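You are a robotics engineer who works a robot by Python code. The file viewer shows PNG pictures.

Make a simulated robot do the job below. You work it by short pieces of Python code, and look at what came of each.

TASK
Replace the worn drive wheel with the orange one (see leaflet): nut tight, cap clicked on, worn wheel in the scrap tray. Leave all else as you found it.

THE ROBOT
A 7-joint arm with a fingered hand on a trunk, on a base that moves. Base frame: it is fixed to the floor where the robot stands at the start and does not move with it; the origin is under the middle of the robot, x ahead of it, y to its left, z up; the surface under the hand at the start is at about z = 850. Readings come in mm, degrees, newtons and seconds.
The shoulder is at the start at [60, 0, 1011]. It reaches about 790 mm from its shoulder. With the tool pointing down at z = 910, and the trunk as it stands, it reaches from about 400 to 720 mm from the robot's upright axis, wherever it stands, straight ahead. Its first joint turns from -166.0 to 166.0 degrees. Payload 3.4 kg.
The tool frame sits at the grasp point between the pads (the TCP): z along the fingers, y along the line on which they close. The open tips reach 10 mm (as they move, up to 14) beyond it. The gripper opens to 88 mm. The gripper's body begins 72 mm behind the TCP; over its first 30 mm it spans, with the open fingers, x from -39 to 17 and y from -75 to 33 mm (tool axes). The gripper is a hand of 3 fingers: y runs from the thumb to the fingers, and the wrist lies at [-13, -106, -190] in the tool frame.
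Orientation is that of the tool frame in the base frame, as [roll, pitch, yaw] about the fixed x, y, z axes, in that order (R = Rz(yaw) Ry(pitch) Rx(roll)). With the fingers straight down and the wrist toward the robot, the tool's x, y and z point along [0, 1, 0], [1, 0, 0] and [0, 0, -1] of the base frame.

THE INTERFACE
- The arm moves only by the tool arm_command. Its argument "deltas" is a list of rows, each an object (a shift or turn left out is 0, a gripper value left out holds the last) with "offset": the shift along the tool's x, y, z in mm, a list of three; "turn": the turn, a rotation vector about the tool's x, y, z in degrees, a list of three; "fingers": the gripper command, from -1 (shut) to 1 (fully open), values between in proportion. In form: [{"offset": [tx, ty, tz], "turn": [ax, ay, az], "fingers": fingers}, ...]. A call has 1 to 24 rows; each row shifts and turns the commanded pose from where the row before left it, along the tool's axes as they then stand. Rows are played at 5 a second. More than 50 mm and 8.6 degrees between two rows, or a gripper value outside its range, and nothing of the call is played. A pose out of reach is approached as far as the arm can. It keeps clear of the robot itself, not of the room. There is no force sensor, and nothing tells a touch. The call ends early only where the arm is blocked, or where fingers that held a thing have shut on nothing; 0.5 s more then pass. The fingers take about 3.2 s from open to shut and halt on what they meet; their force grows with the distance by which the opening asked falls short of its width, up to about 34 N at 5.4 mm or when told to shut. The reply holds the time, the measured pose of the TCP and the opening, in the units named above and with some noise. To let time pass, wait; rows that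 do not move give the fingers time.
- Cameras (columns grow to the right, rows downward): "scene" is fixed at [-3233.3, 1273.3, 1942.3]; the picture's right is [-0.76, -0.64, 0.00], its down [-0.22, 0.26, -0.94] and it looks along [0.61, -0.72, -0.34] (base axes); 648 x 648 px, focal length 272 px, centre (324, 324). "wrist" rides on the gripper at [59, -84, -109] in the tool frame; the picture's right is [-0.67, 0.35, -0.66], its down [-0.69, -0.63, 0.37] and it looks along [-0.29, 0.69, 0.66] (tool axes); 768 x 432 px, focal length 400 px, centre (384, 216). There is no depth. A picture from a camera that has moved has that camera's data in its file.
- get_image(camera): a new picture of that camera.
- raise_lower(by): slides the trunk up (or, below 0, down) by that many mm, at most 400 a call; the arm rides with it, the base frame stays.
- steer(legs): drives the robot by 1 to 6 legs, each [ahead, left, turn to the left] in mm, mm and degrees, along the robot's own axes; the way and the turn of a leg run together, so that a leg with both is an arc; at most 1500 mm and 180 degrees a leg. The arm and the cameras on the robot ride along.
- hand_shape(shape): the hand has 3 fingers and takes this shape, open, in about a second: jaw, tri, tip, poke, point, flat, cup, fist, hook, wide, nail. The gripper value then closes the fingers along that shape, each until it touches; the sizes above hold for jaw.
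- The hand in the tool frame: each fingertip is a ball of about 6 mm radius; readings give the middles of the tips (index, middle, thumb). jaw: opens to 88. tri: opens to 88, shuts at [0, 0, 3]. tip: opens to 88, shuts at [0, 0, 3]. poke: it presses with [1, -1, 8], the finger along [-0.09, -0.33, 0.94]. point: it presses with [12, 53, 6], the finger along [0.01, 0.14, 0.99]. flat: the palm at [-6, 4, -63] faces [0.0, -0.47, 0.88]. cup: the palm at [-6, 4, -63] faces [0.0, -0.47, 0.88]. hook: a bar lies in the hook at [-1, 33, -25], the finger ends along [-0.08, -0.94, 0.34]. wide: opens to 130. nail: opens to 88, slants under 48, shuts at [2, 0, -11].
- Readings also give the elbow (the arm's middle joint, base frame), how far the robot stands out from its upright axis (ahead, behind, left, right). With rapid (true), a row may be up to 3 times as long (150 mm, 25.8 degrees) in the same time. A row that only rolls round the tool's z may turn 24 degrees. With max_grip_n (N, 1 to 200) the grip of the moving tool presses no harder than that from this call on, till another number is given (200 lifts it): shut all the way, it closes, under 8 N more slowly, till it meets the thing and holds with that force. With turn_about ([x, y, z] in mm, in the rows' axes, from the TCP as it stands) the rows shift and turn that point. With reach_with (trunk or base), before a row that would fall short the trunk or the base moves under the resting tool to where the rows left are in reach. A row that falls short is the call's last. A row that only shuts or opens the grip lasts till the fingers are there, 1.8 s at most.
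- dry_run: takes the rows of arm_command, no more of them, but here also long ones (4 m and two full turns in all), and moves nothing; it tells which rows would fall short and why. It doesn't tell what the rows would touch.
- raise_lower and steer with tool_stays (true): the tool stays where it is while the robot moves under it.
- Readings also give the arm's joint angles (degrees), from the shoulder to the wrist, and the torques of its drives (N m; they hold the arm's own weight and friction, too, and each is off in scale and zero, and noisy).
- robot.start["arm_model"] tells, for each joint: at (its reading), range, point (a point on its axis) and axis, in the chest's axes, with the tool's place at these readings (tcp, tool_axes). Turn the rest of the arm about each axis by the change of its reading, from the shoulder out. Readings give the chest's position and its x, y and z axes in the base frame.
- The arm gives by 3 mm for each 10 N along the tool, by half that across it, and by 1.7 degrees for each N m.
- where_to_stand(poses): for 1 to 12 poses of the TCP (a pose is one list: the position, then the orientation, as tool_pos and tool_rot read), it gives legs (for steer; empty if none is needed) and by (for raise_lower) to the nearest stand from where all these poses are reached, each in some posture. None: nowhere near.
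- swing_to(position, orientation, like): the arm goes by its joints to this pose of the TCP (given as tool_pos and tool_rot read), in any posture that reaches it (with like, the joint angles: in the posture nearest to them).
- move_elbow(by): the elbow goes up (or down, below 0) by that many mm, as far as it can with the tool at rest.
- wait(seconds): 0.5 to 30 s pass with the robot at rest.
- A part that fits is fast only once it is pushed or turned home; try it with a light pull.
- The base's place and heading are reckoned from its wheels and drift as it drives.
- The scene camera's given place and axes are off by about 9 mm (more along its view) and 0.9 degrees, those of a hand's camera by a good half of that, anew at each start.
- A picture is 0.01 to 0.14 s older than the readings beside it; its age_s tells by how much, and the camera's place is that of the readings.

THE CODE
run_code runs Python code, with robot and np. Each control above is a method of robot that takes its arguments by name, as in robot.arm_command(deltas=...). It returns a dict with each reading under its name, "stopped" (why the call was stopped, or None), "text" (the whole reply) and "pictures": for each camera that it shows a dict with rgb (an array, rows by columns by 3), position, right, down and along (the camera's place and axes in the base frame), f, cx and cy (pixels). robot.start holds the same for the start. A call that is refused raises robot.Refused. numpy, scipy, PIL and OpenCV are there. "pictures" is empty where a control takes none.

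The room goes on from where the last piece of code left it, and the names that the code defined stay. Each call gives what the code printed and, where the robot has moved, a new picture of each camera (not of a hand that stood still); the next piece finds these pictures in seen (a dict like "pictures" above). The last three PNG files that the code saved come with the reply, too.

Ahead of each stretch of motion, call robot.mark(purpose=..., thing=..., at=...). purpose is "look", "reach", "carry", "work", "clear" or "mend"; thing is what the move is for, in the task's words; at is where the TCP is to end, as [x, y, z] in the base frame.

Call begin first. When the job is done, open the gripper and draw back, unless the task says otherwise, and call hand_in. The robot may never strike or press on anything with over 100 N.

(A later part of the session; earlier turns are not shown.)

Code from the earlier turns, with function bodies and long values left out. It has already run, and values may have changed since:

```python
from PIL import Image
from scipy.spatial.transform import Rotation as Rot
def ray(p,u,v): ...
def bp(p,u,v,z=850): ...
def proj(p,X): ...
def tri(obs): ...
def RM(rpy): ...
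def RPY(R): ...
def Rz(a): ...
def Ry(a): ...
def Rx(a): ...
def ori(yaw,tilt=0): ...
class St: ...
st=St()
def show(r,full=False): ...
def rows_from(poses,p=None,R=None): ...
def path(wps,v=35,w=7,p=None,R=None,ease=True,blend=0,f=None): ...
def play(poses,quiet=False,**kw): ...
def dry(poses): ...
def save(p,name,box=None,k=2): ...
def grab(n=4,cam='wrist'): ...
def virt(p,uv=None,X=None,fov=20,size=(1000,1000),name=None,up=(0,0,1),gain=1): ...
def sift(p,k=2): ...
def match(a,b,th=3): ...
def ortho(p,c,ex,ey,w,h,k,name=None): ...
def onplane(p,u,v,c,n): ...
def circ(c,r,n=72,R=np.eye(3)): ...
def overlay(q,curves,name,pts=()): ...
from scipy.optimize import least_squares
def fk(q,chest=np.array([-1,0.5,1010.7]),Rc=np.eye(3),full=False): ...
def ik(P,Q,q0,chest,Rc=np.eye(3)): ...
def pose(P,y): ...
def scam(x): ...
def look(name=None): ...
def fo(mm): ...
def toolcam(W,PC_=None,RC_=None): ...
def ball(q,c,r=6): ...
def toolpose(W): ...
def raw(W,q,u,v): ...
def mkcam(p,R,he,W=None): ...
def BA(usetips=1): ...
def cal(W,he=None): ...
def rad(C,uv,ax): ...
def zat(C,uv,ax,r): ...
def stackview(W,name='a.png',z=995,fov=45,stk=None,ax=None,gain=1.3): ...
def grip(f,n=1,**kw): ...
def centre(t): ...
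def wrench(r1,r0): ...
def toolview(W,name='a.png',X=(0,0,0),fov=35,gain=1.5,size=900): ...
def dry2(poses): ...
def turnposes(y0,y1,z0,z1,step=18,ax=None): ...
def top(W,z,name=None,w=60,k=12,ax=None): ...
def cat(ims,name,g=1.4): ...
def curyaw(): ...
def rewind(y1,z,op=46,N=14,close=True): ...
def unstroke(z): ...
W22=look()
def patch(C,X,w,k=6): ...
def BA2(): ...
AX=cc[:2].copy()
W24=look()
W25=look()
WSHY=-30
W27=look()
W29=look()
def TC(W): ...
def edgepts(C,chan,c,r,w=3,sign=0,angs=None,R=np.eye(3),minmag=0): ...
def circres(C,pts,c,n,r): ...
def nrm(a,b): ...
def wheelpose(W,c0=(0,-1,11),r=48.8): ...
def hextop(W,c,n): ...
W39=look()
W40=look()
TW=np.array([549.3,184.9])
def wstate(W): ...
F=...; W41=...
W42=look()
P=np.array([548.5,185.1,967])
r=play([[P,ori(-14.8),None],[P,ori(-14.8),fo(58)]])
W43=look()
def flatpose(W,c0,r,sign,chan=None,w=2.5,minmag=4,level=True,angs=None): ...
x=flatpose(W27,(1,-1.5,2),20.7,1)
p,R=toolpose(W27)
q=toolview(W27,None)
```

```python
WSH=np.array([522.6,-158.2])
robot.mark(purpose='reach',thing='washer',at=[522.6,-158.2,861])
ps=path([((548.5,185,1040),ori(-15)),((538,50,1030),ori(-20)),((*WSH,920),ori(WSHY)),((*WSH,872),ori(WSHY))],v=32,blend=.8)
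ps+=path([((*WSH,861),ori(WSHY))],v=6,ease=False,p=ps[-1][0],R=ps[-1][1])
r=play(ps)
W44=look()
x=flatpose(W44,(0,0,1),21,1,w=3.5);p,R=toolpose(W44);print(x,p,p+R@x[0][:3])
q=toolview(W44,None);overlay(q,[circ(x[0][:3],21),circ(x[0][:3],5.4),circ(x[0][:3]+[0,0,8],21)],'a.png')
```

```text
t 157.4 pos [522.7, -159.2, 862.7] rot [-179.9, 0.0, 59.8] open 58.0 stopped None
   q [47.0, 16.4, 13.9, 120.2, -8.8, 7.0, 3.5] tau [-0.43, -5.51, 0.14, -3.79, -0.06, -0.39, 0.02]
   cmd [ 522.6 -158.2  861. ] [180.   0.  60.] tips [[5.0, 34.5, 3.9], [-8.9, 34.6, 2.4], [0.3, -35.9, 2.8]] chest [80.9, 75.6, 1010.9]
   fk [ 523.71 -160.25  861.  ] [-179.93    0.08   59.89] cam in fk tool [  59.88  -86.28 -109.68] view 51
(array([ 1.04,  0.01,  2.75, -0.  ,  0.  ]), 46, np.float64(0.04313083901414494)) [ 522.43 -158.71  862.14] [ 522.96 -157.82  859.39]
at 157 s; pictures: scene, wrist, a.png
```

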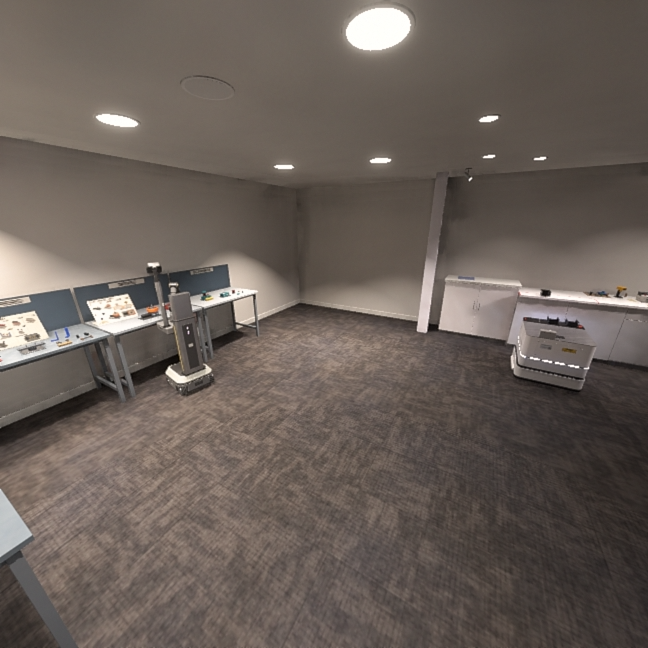

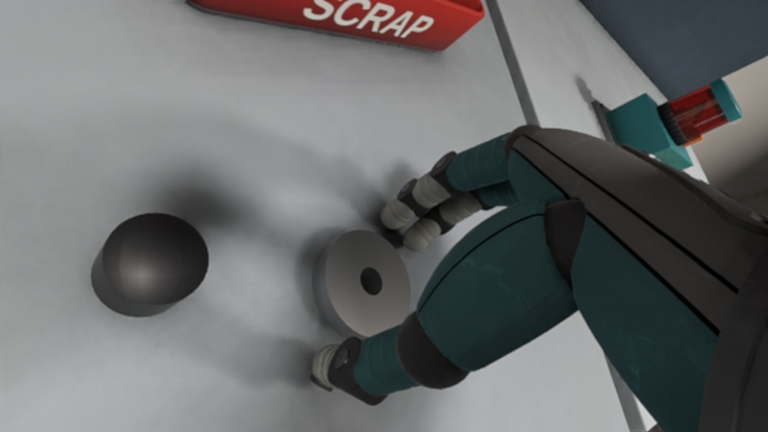

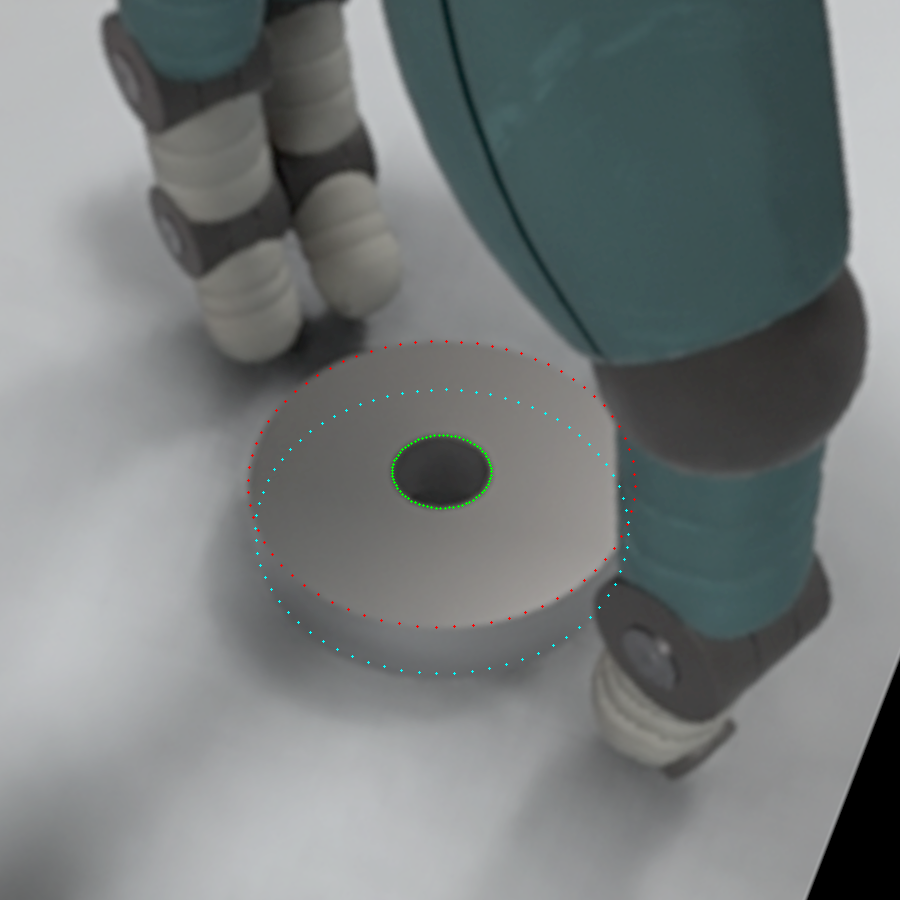

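```python
P=st.p+st.R@[1.0,0,1.6]
r=play([[P,st.R.copy(),None],[P,st.R.copy(),-1]],max_grip_n=10);print(centre(r['fingertips']))
W45=look()
robot.mark(purpose='carry',thing='washer',at=[548,185,983])
r=play(path([(P+[0,0,24],st.R)],v=8,ease=False));print(centre(r['fingertips']))
W46=look()
for W in(W25,W45,W46): print(flatpose(W,(0.5,-1,1.5),21,0,w=2.5,level=False))
cat([toolview(W,None,size=520,fov=28)['rgb'] for W in(W25,W45,W46)],'b.png',1)
```

```text
t 159.1 pos [521.5, -157.6, 859.6] rot [180.0, 0.0, 59.8] open 35.8 stopped None
   q [45.9, 16.6, 13.0, 120.5, -9.1, 6.6, 4.1] tau [-0.49, -5.33, 0.36, -4.17, 0.01, -0.32, 0.0]
   cmd [ 523.1  -157.33  859.4 ] [180.   0.  60.] tips [[4.5, 23.1, 3.5], [-9.5, 22.6, 3.9], [-0.2, -25.2, 1.6]] chest [80.9, 75.6, 1010.9]
[-1.66 -0.68 24.56]
   fk [ 523.44 -158.1   857.96] [-179.77    0.08   59.9 ] cam in fk tool [  60.36  -84.69 -110.69] view 52
t 160.2 pos [522.6, -157.2, 882.9] rot [180.0, 0.0, 59.8] open 34.2 stopped None
   q [49.3, 13.3, 16.5, 119.7, -6.8, 10.7, 1.9] tau [0.04, -5.65, 0.77, -4.68, 0.08, -0.37, -0.06]
   cmd [ 523.1  -157.33  883.4 ] [180.   0.  60.] tips [[4.5, 23.1, 3.5], [-8.9, 21.5, 3.3], [0.2, -25.1, 3.2]] chest [80.9, 75.6, 1010.9]
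[ 0.56 -0.84 24.26]
   fk [ 523.24 -158.63  882.06] [-179.87    0.11   59.84] cam in fk tool [  59.69  -85.74 -110.07] view 53
(array([ 1.11, -0.27,  2.79, -2.5 ,  0.49]), 101, np.float64(0.08512922965920922))
(array([-0.78,  0.99,  1.87, -0.21,  1.27]), 91, np.float64(0.10453776376869683))
(array([-0.17, -0.75,  0.78,  1.34,  0.46]), 81, np.float64(0.07471082179992194))
at 160 s; pictures: scene, wrist, b.png
```

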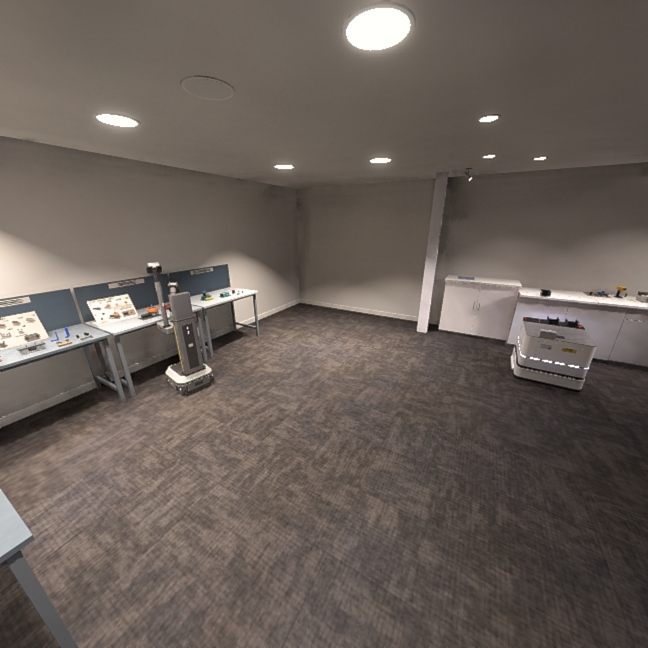

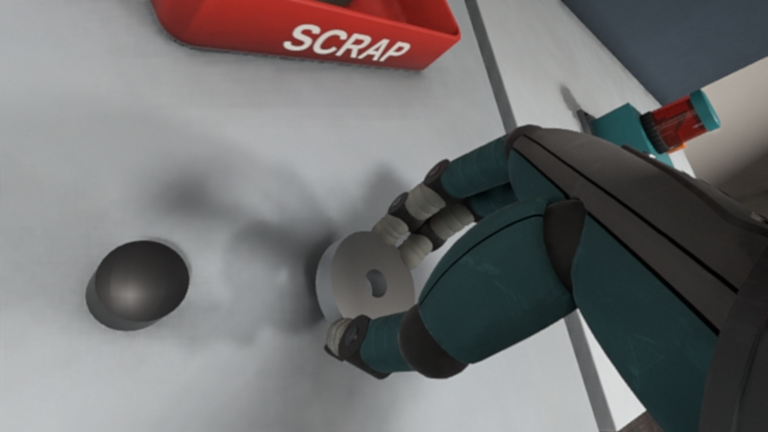

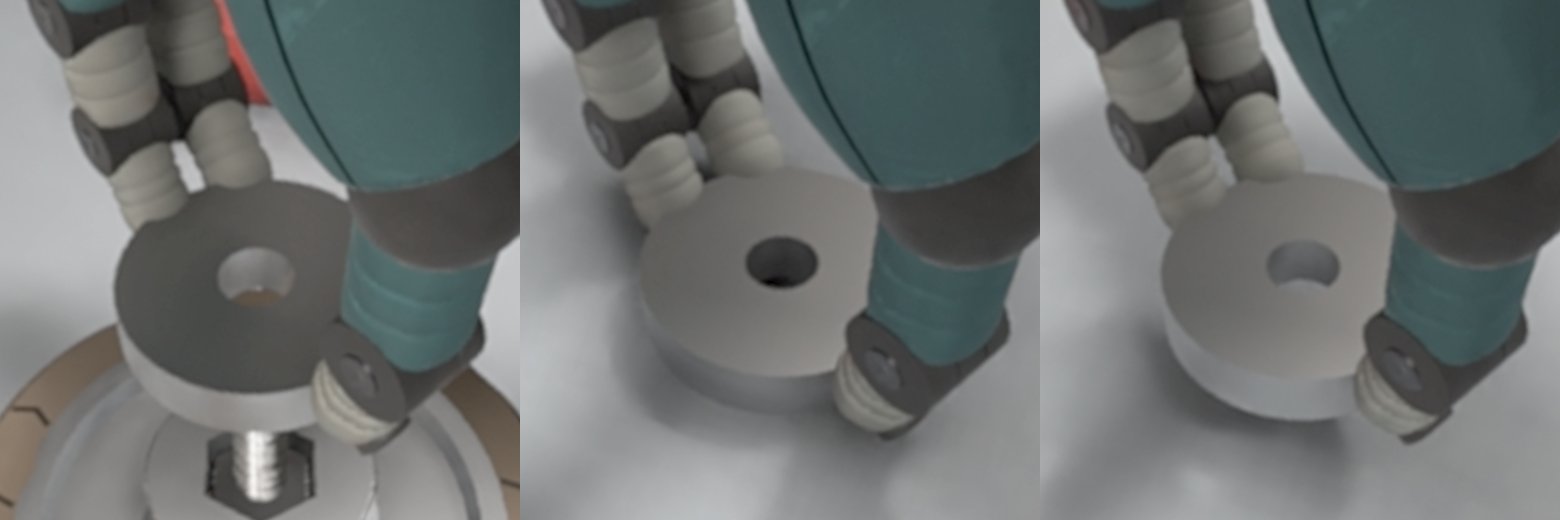

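```python
ps=path([((524,-150,930),ori(-30)),((538,50,1040),ori(-20)),((*AX,1045),ori(-15)),((*AX,1024),ori(-15))],v=28,blend=.7)
r=play(ps)
W47=look()
xw=wheelpose(W47,(0,0,67));x=flatpose(W47,(0,-.5,1.2),21,0,w=2.5,level=False);print(xw,x)
p,R=toolpose(W47);print(p+R@xw[0][:3])
q=toolview(W47,None,X=(0,0,15),fov=40);overlay(q,[circ(x[0][:3],21),circ(x[0][:3],5.4),circ(x[0][:3]+[0,0,8],21),circ(xw[0][:3],48.8),circ(xw[0][:3]-[0,0,52],4),circ(xw[0][:3]-[0,0,12],5)],'a.png')
```

```text
t 164.9 pos [546.9, 185.1, 1023.5] rot [-180.0, -0.1, 75.0] open 34.2 stopped None
   q [48.7, -8.9, 66.2, 110.6, -17.3, 43.0, 44.0] tau [0.06, -0.91, -1.12, -5.34, -0.29, -0.41, 0.06]
   cmd [ 547.89  184.78 1024.  ] [180.   0.  75.] tips [[4.5, 23.1, 3.5], [-8.9, 21.5, 3.3], [0.2, -25.1, 3.2]] chest [80.8, 76.2, 1010.8]
   fk [ 548.07  184.28 1022.7 ] [-179.88   -0.11   75.08] cam in fk tool [  61.29  -84.88 -108.9 ] view 54
(array([ 0.19,  1.37, 65.99, -0.28,  0.23]), 87, np.float64(0.020456266562938197)) (array([-1.45,  1.92,  3.97,  0.77,  1.43]), 98, np.float64(0.07269444747885778))
[548.7  185.82 957.12]
at 165 s; pictures: scene, wrist, a.png
```

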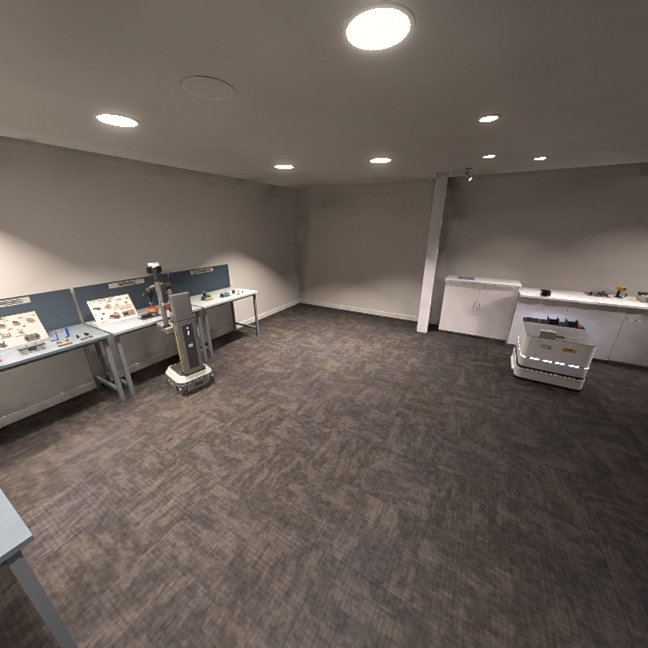

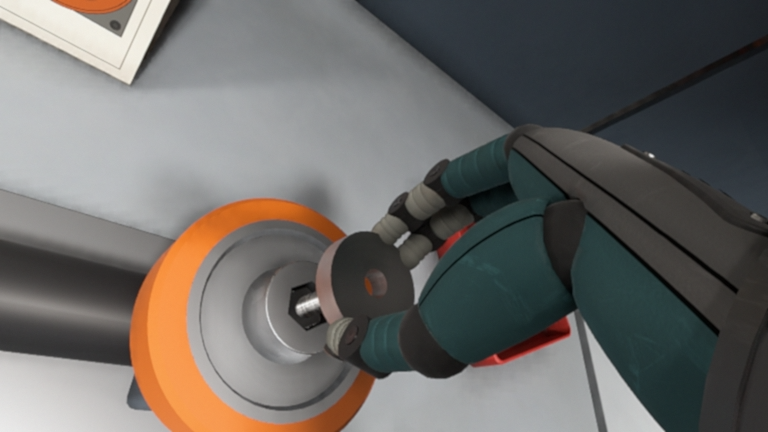

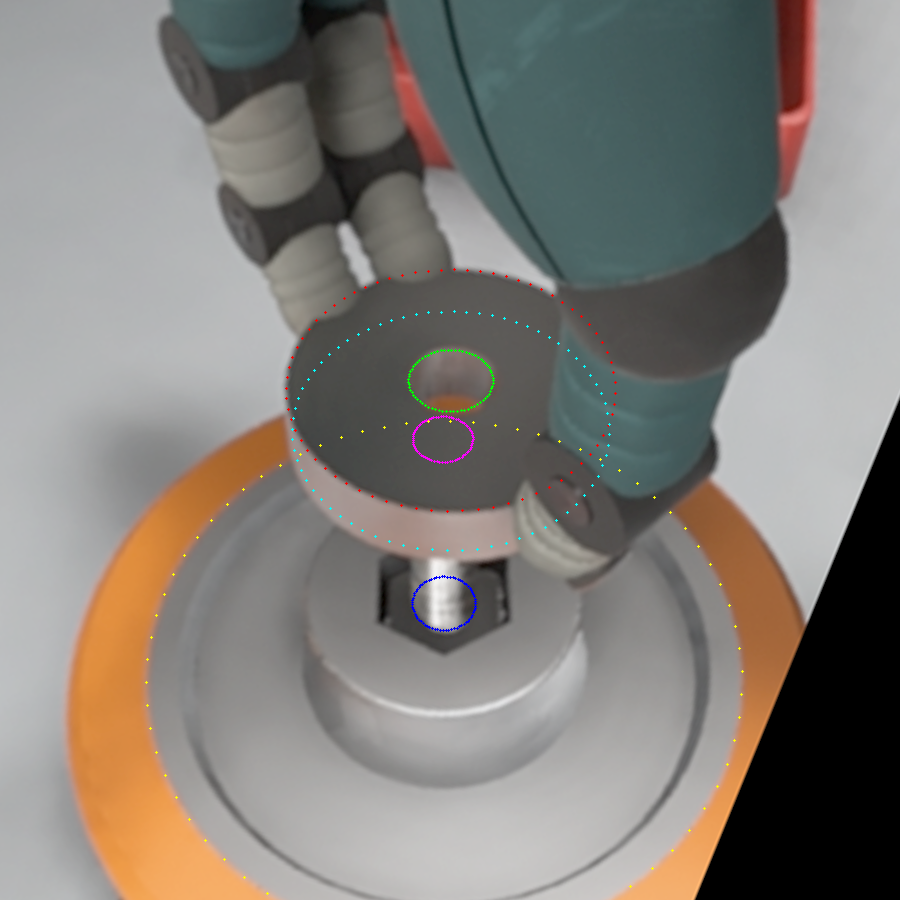

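```python
def studtop(W):
    z=W['r']['tool_pos'][2]-957.2
    xw=wheelpose(W,(0,0,z))[0];R=toolpose(W)[1];v=R.T@[0,0,1.];n=-nrm(*xw[3:5])
    return xw[:3]+52.2*(v+n)/2+R.T@[0.2,0.15,0]
print(studtop(W47))
r=play([[st.p+st.R@[0.45,2.2,3],st.R.copy(),None]])
W48=look();print(studtop(W48))
x=flatpose(W48,(0,-.5,1.2),21,0,w=2.5,level=False);print(x)
```

```text
[ 0.54  1.38 13.76]
t 165.5 pos [549.1, 184.7, 1020.6] rot [179.9, -0.1, 75.0] open 34.2 stopped None
   q [49.5, -7.9, 67.3, 110.4, -18.8, 42.9, 45.0] tau [0.14, -0.89, -0.96, -4.96, -0.3, -0.39, 0.02]
   cmd [ 550.13  184.65 1021.  ] [180.   0.  75.] tips [[4.5, 23.1, 3.5], [-8.9, 21.5, 3.3], [0.2, -25.1, 3.2]] chest [80.8, 76.2, 1010.8]
   fk [ 550.4   183.53 1021.12] [-179.92   -0.06   75.07] cam in fk tool [  60.22  -84.8  -110.39] view 55
[ 0.71 -1.29 12.19]
(array([-1.18,  1.38,  3.28,  0.77,  0.97]), 99, np.float64(0.07131266737154718))
at 166 s; pictures: scene, wrist
```

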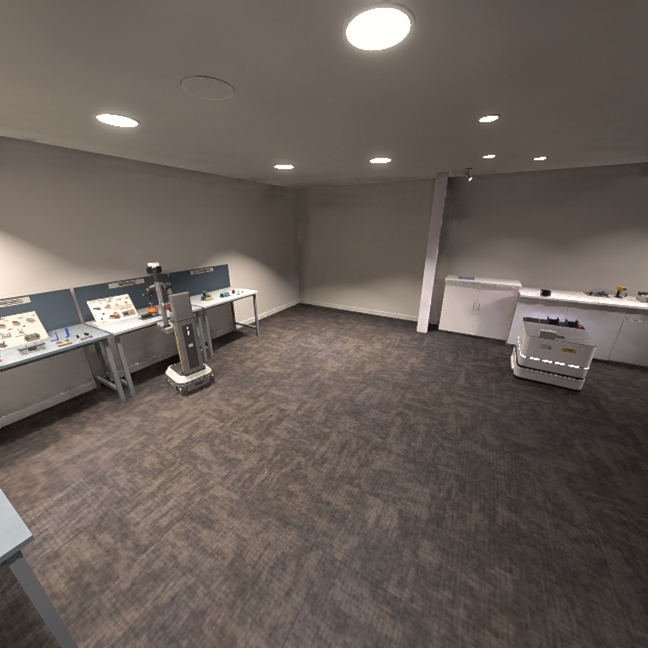

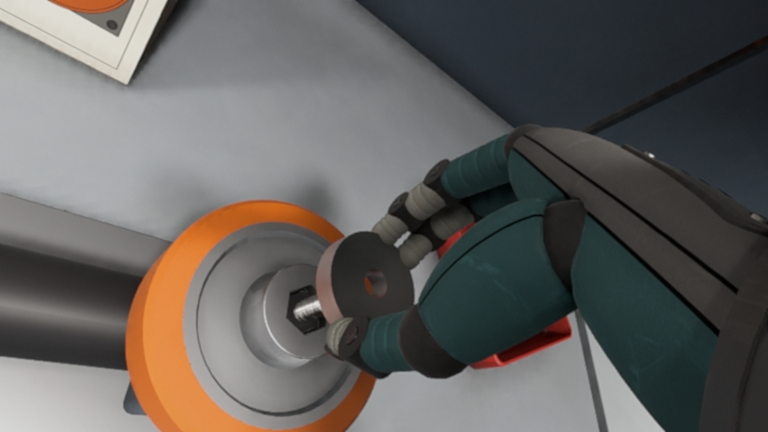

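```python
r=play(path([(st.p+st.R@[0.6,-0.4,2],st.R),(st.p+st.R@[0.6,-0.4,7],st.R)],v=2.5,ease=False))
W49=look();print(studtop(W49),wrench(r,W48['r'])[0])
x=flatpose(W49,(0,-.5,1.2),21,0,w=2.5,level=False);print(x)
cat([toolview(W,None,size=600,fov=28)['rgb'] for W in(W48,W49)],'b.png',1)
```

```text
t 166.5 pos [549.4, 185.5, 1014.8] rot [-180.0, -0.1, 75.0] open 34.2 stopped None
   q [50.2, -7.2, 68.5, 111.4, -20.4, 41.9, 46.7] tau [-0.11, -0.99, -0.87, -4.97, -0.28, -0.36, 0.05]
   cmd [ 549.9   185.33 1014.  ] [180.   0.  75.] tips [[4.5, 23.1, 3.5], [-8.9, 21.5, 3.3], [0.2, -25.1, 3.2]] chest [80.8, 76.2, 1010.8]
   fk [ 550.35  183.64 1013.67] [-179.89   -0.08   75.01] cam in fk tool [  61.45  -85.42 -109.18] view 56
[ 0.14 -0.92  4.77] [-0.43  0.19  0.31]
(array([-1.83,  2.85,  4.99,  0.16,  1.57]), 99, np.float64(0.11483645829435929))
at 167 s; pictures: scene, wrist, b.png
```

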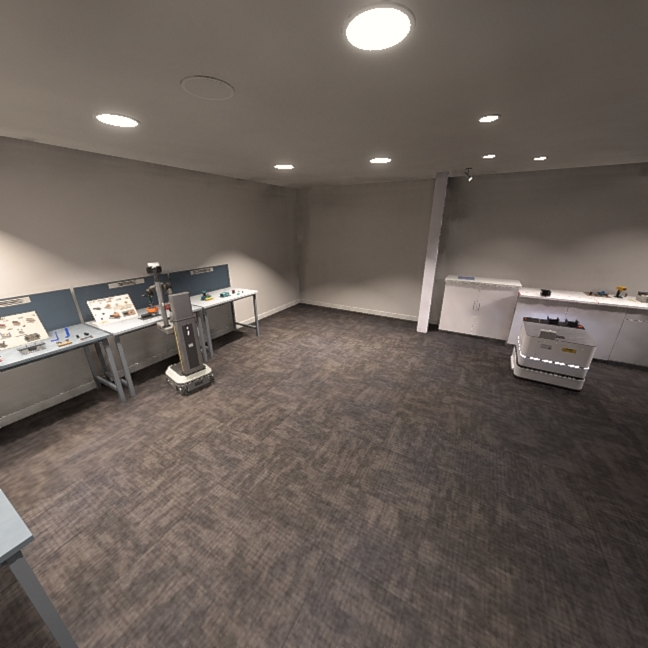

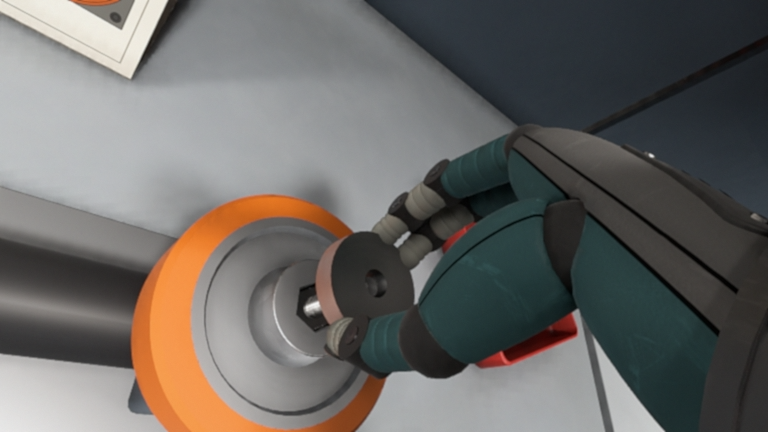

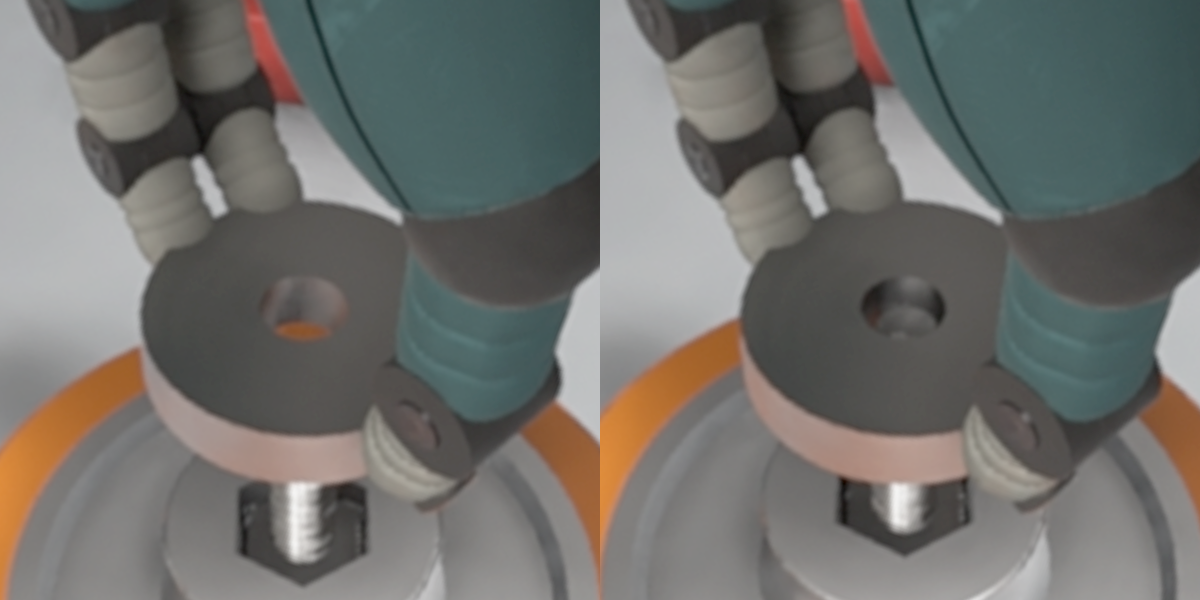

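```python
r=play(path([((549.8,185.3,981),ori(-15))],v=7))
W50=look();print(studtop(W50),wrench(r,W48['r'])[0])
robot.mark(purpose='clear',thing='washer',at=[549.8,185.3,1040])
r=grip(fo(54))
W51=look();print(studtop(W51))
cat([toolview(W,None,size=520,fov=28)['rgb'] for W in(W24,W50,W51)],'b.png',1)
# nut on the bench
def nutpose(W,c0,level=False,r=17.9):
    im=W['rgb'].astype(float);return flatpose(W,c0,r,0,chan=im[...,0]*1.0-im[...,2]*.9,level=level,minmag=3)
x=nutpose(W22,(1,0,-1),True);p,R=toolpose(W22);print(x,p,p+R@x[0][:3])
q=toolview(W22,None);overlay(q,[circ(x[0][:3],17.9),circ(x[0][:3]-[0,0,.5],5.1),circ(x[0][:3]+[0,0,12],17.9)],'a.png')
```

```text
t 168.3 pos [548.9, 183.6, 981.5] rot [179.9, -0.1, 75.0] open 34.2 stopped None
   q [53.3, -1.9, 74.5, 115.6, -31.8, 38.4, 57.2] tau [-0.26, -0.54, -0.09, -3.71, -0.17, -0.01, -0.02]
   cmd [549.8 185.3 981. ] [-180.    0.   75.] tips [[4.5, 23.1, 3.5], [-8.9, 21.5, 3.3], [0.2, -25.1, 3.2]] chest [80.6, 76.1, 1011.0]
   fk [550.02 183.8  980.54] [-179.85   -0.12   75.09] cam in fk tool [  60.03  -85.06 -111.11] view 57
[  0.78  -1.   -27.67] [-2.31  0.26 -1.35]
t 169.6 pos [549.3, 184.9, 979.9] rot [-180.0, -0.1, 75.0] open 54.0 stopped None
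   q [53.4, -1.5, 74.7, 115.7, -32.5, 38.4, 57.7] tau [-0.36, -1.3, -0.36, -4.76, -0.21, -0.23, -0.04]
   cmd [549.8 185.3 981. ] [-180.    0.   75.] tips [[6.5, 33.2, 4.5], [-9.3, 32.2, 2.9], [-0.4, -34.1, 3.0]] chest [80.8, 76.1, 1010.8]
   fk [550.2  183.29 979.35] [-179.82   -0.09   75.08] cam in fk tool [  59.65  -84.81 -111.39] view 58
[  0.88  -1.28 -29.1 ]
(array([ 1.23, -0.01, -0.74,  0.  , -0.  ]), 119, np.float64(0.2435032502331218)) [505.26 -15.64 864.83] [505.57 -14.44 865.57]
at 170 s; pictures: scene, wrist, b.png, a.png
```

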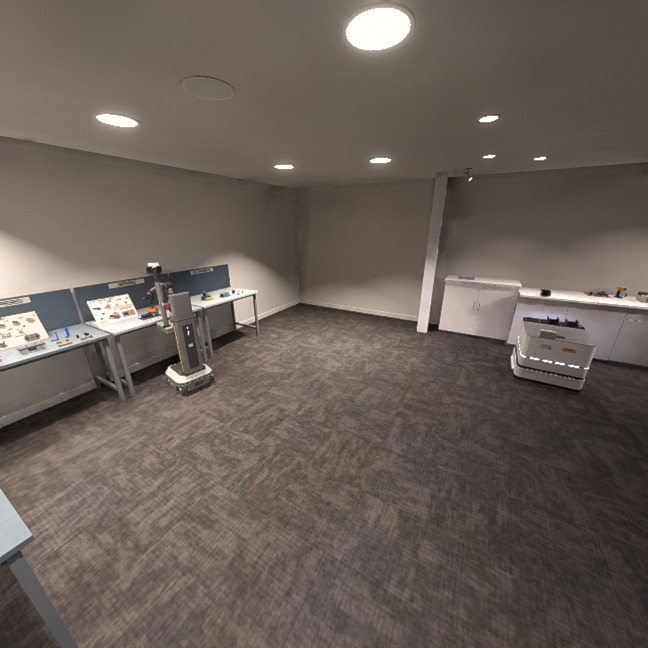

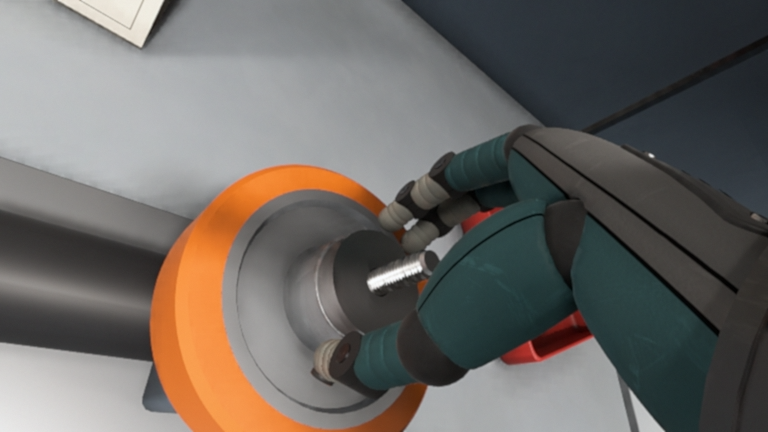

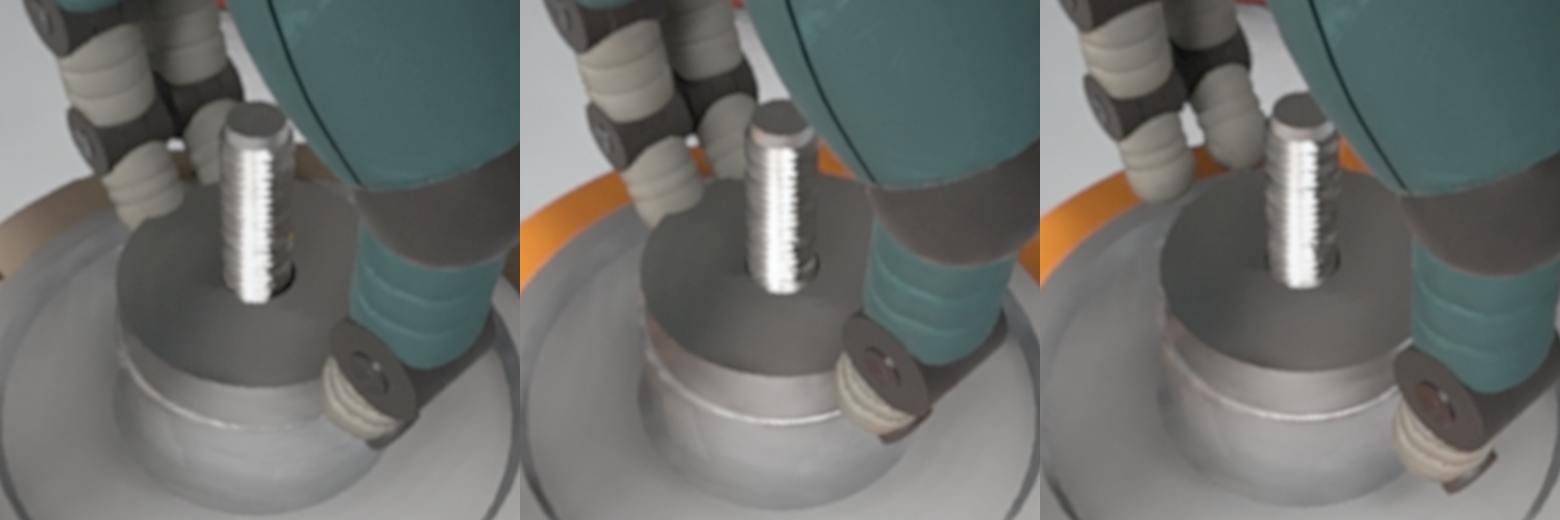

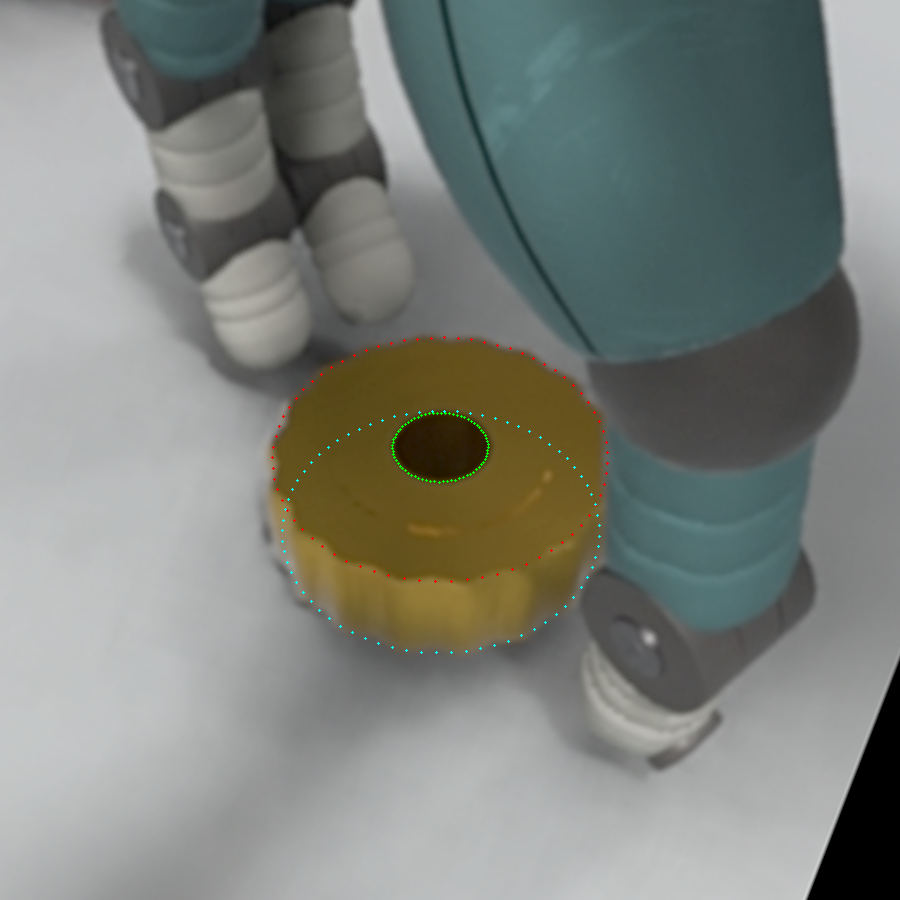

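```python
NUT=np.array([505.7,-14.6]);NUTY=35
robot.mark(purpose='reach',thing='nut',at=[505.7,-14.6,863])
ps=path([((549.5,185,1040),ori(-15)),((520,50,1030),ori(10)),((*NUT,925),ori(NUTY)),((*NUT,874),ori(NUTY))],v=30,blend=.8)
ps+=path([((*NUT,862.5),ori(NUTY))],v=6,ease=False,p=ps[-1][0],R=ps[-1][1])
d=dry(ps);print(d)
if d.startswith('every'):
    r=play(ps)
    W52=look()
    x=nutpose(W52,(0,0,-2.5),True);p,R=toolpose(W52);print(x,p,p+R@x[0][:3])
    q=toolview(W52,None);overlay(q,[circ(x[0][:3],17.9),circ(x[0][:3]-[0,0,.5],5.1),circ(x[0][:3]+[0,0,12],17.9)],'a.png')
```

```text
every row is in reach
fingertips at the last pose, as now bent (base frame): [[528.0, 9.0, 858.0], [536.0, -4.0, 859.0], [477.0, -34.0, 859.0]]
t 174.0 pos [504.9, -14.5, 863.5] rot [179.9, 0.0, 124.8] open 54.9 stopped None
   q [30.4, 13.0, 0.7, 124.2, 57.0, 40.5, -108.8] tau [-0.5, -5.4, 0.32, -3.54, 0.32, 0.06, -0.02]
   cmd [505.7 -14.6 862.5] [180.   0. 125.] tips [[6.5, 33.2, 4.5], [-9.9, 33.1, 3.8], [-0.4, -34.1, 3.0]] chest [80.8, 75.7, 1010.8]
   fk [505.4  -15.71 862.28] [179.83  -0.21 124.92] cam in fk tool [  60.16  -82.96 -110.06] view 59
(array([-0.26,  1.46, -1.16,  0.  ,  0.  ]), 116, np.float64(0.3026257005312498)) [505.27 -14.48 863.45] [506.62 -13.87 864.61]
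at 174 s; pictures: scene, wrist, a.png
```

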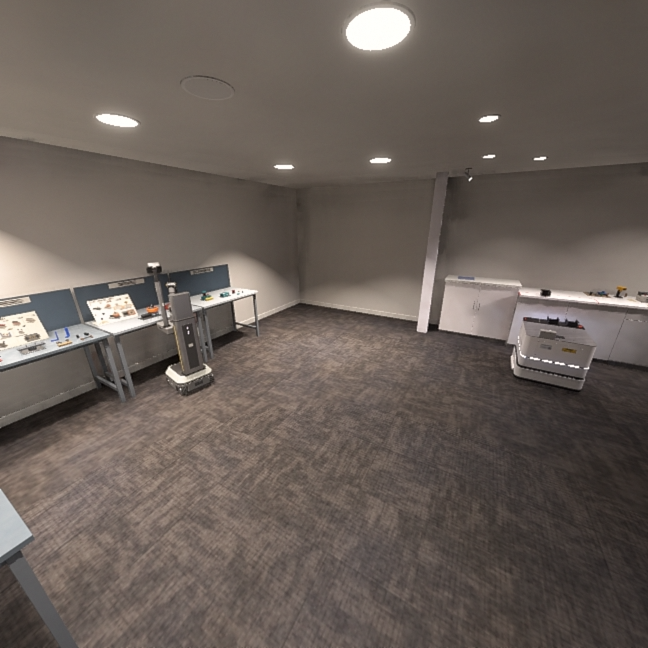

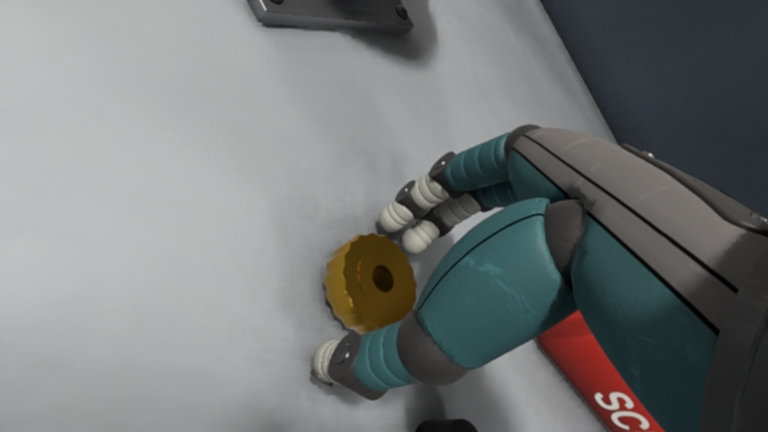

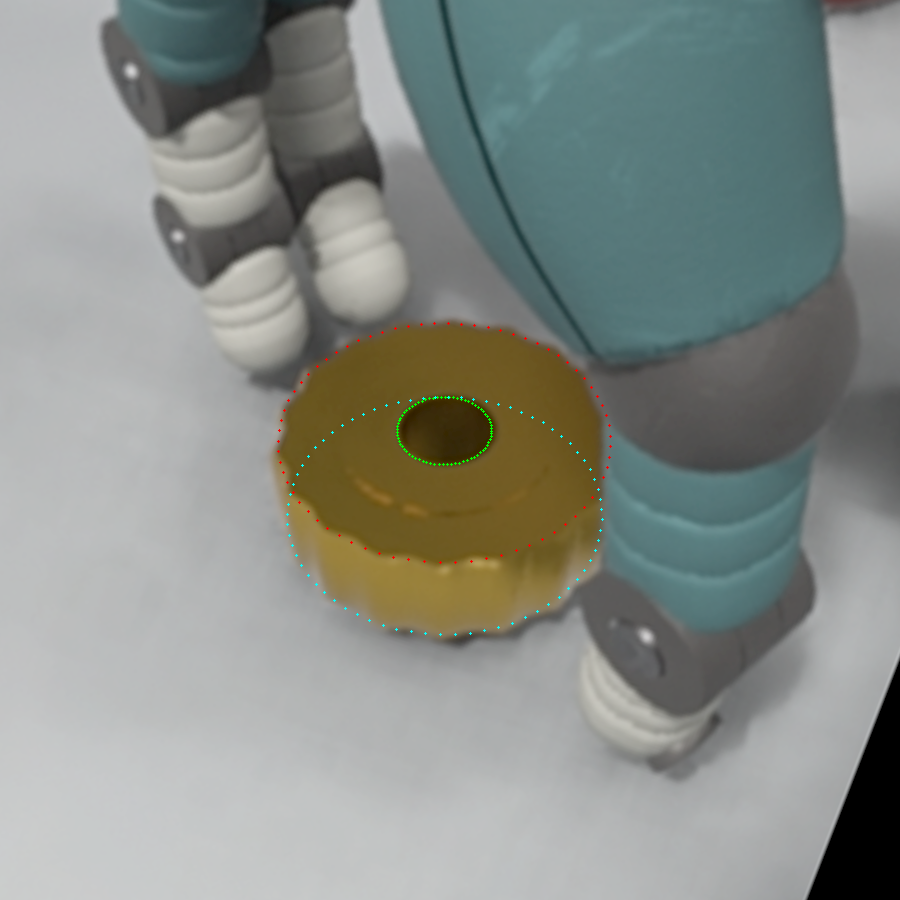

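```python
P=st.p+st.R@[0,1.0,0.7]
r=play([[P,st.R.copy(),None],[P,st.R.copy(),-1]],max_grip_n=12);print(centre(r['fingertips']))
W53=look();print(nutpose(W53,(0,0,-2)))
YN=130
ps=path([((*P[:2],880),ori(NUTY)),((*P[:2],930),ori(NUTY+5)),((522,55,1045),ori(75)),((*AX,1050),ori(YN-5)),((*AX,1027),ori(YN))],v=24,w=8,blend=.7)
d=dry(ps);print(len(ps),d)
print(dry2(ps[::3]+[ps[-1]]+[((*AX,1003),ori(y)) for y in(YN,140,100,50,0,-50,-110)]))
```

```text
t 176.1 pos [504.8, -14.2, 862.7] rot [179.9, 0.0, 124.8] open 28.2 stopped None
   q [30.3, 13.2, 0.8, 124.2, 57.3, 40.2, -109.0] tau [-0.22, -5.12, -0.1, -3.6, 0.27, 0.04, -0.07]
   cmd [506.52 -14.03 861.8 ] [180.   0. 125.] tips [[5.8, 20.5, 3.7], [-9.3, 20.1, 3.1], [0.7, -24.3, 3.7]] chest [80.8, 75.8, 1010.9]
[-1.18 -1.4  22.98]
   fk [506.31 -15.   861.16] [179.8   -0.14 124.89] cam in fk tool [  60.59  -84.36 -110.78] view 60
(array([-0.95, -1.62, -3.95, -0.56, -2.59]), 90, np.float64(0.22615357832167504))
18 every row is in reach
fingertips at the last pose, as now bent (base frame): [[530.0, 197.0, 1022.0], [541.0, 206.0, 1023.0], [562.0, 166.0, 1023.0]]
every row is in reach
fingertips at the last pose, as now bent (base frame): [[545.0, 164.0, 998.0], [532.0, 169.0, 999.0], [555.0, 207.0, 999.0]]
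at 176 s; pictures: scene, wrist
```

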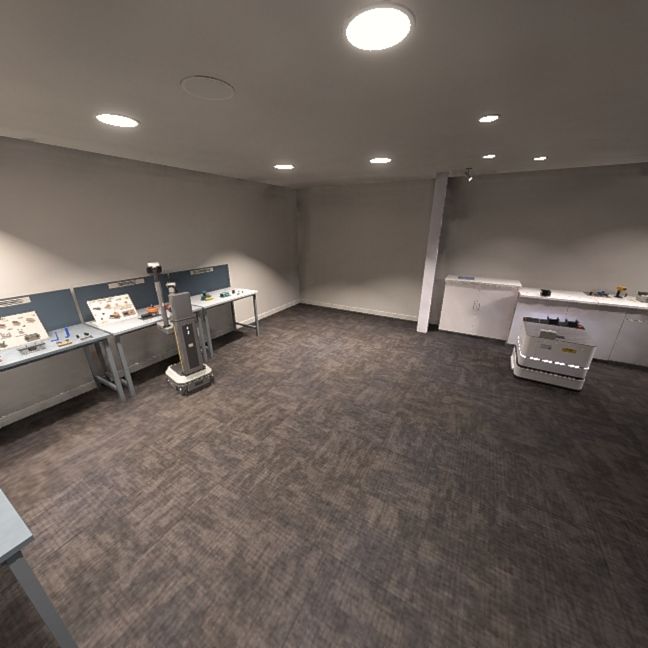

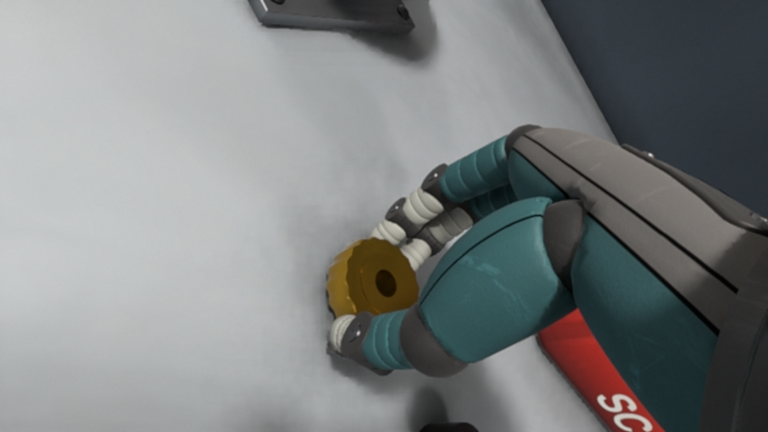

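```python
robot.mark(purpose='carry',thing='nut',at=[548,185,999])
r=play(ps);print(centre(r['fingertips']))
W54=look();S=studtop(W54);x=nutpose(W54,(-1,-1,-3));print(S,x)
q=toolview(W54,None,X=(0,0,10),fov=40);n=nrm(*x[0][3:5]);Rn=Rot.align_vectors([n],[[0,0,1]])[0].as_matrix()
overlay(q,[circ(x[0][:3],17.9,R=Rn),circ(x[0][:3]-.5*n,5.1,R=Rn),circ(x[0][:3]+12*n,17.9,R=Rn),circ(S,4),circ(S+[0,0,28.3],21),circ(S+[0,0,28.3],5)],'a.png')
```

```text
t 180.2 pos [546.9, 186.6, 1025.0] rot [-179.9, 0.1, -139.8] open 28.2 stopped None
   q [6.2, 35.0, 18.1, 60.6, 22.0, 104.2, -117.8] tau [-0.7, -7.38, 1.52, -4.76, 0.36, 0.28, -0.04]
   cmd [ 547.89  184.78 1027.  ] [ 180.    0. -140.] tips [[5.1, 18.6, 4.0], [-10.6, 20.1, 2.9], [0.7, -24.3, 3.7]] chest [80.9, 77.6, 1010.7]
[-4.8  -2.06 22.91]
   fk [ 548.55  185.23 1026.21] [ 180.      0.17 -139.78] cam in fk tool [  57.35  -83.   -109.97] view 61
[ 1.22 -2.04 16.48] (array([-5.27,  7.75,  7.42, -4.24,  3.88]), 104, np.float64(0.21008855092151357))
at 180 s; pictures: scene, wrist, a.png
```

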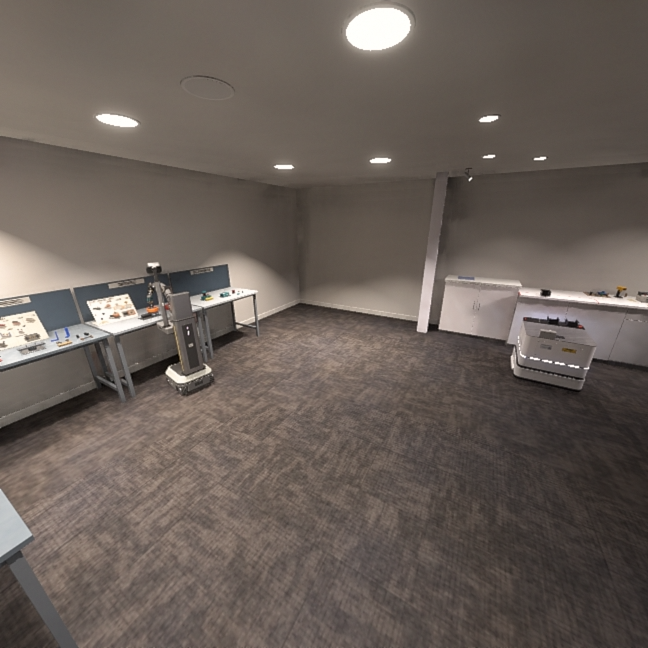

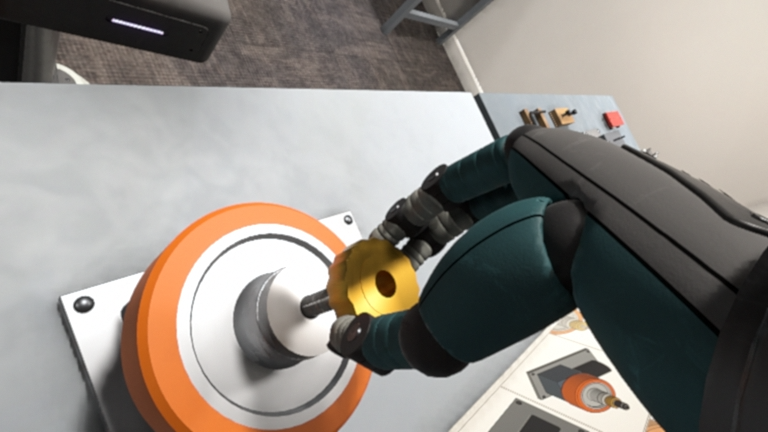

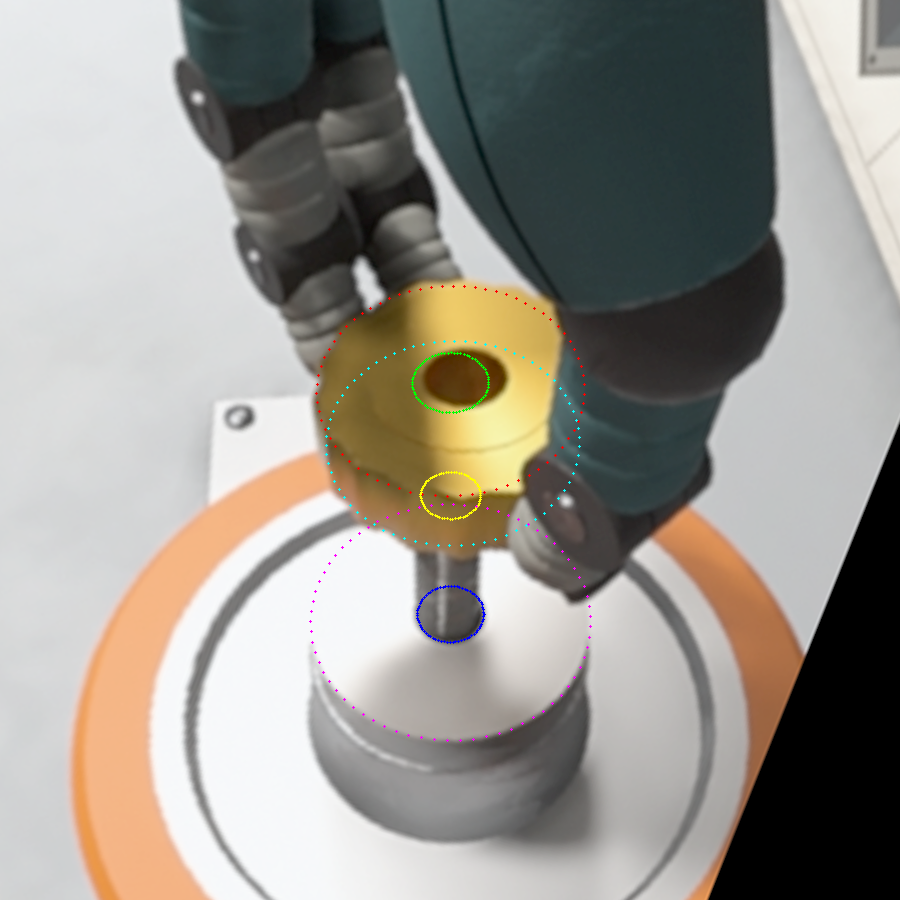

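```python
def hole(W,z,c0):
    C=TC(W);ch=W['rgb'].astype(float)[...,:2].mean(2);c=np.array([*c0,z],float)
    for w in(2.5,1.2):
        pts=edgepts(C,np.log(ch+10),c,5.1,w,1)
        o=least_squares(lambda x:circres(C,pts,np.r_[x[:2],z],nrm(0,0),x[2]),[*c[:2],5.1],loss='cauchy',f_scale=.15);c[:2]=o.x[:2]
    return c,o.x[2]
print(hole(W52,-1.7,(0,1.4)),hole(W53,-2.9,(-1.5,-1)),hole(W54,-2.9,(-1.5,-1)),bp(q,466,377,-2.9))
ims=[]
for W in(W53,W54):
    c=hole(W,-2.9,(-1.5,-1))[0];q_=toolview(W,None,size=750,fov=22)
    overlay(q_,[circ(c+[0,0,.5],17.9),circ(c,5.1),circ(c+[0,0,12.5],17.9),circ(c,11.8)],'t.png');ims.append(np.array(Image.open('t.png')))
import os;os.remove('t.png');cat(ims,'a.png',1)
```

```text
(array([-0.55,  1.32, -1.7 ]), np.float64(5.130006954485818)) (array([-1.91, -0.29, -2.9 ]), np.float64(5.108979711303248)) (array([-1.89, -0.58, -2.9 ]), np.float64(4.949198871443004)) [-2.   -0.54 -2.9 ]
at 180 s; pictures: a.png
```

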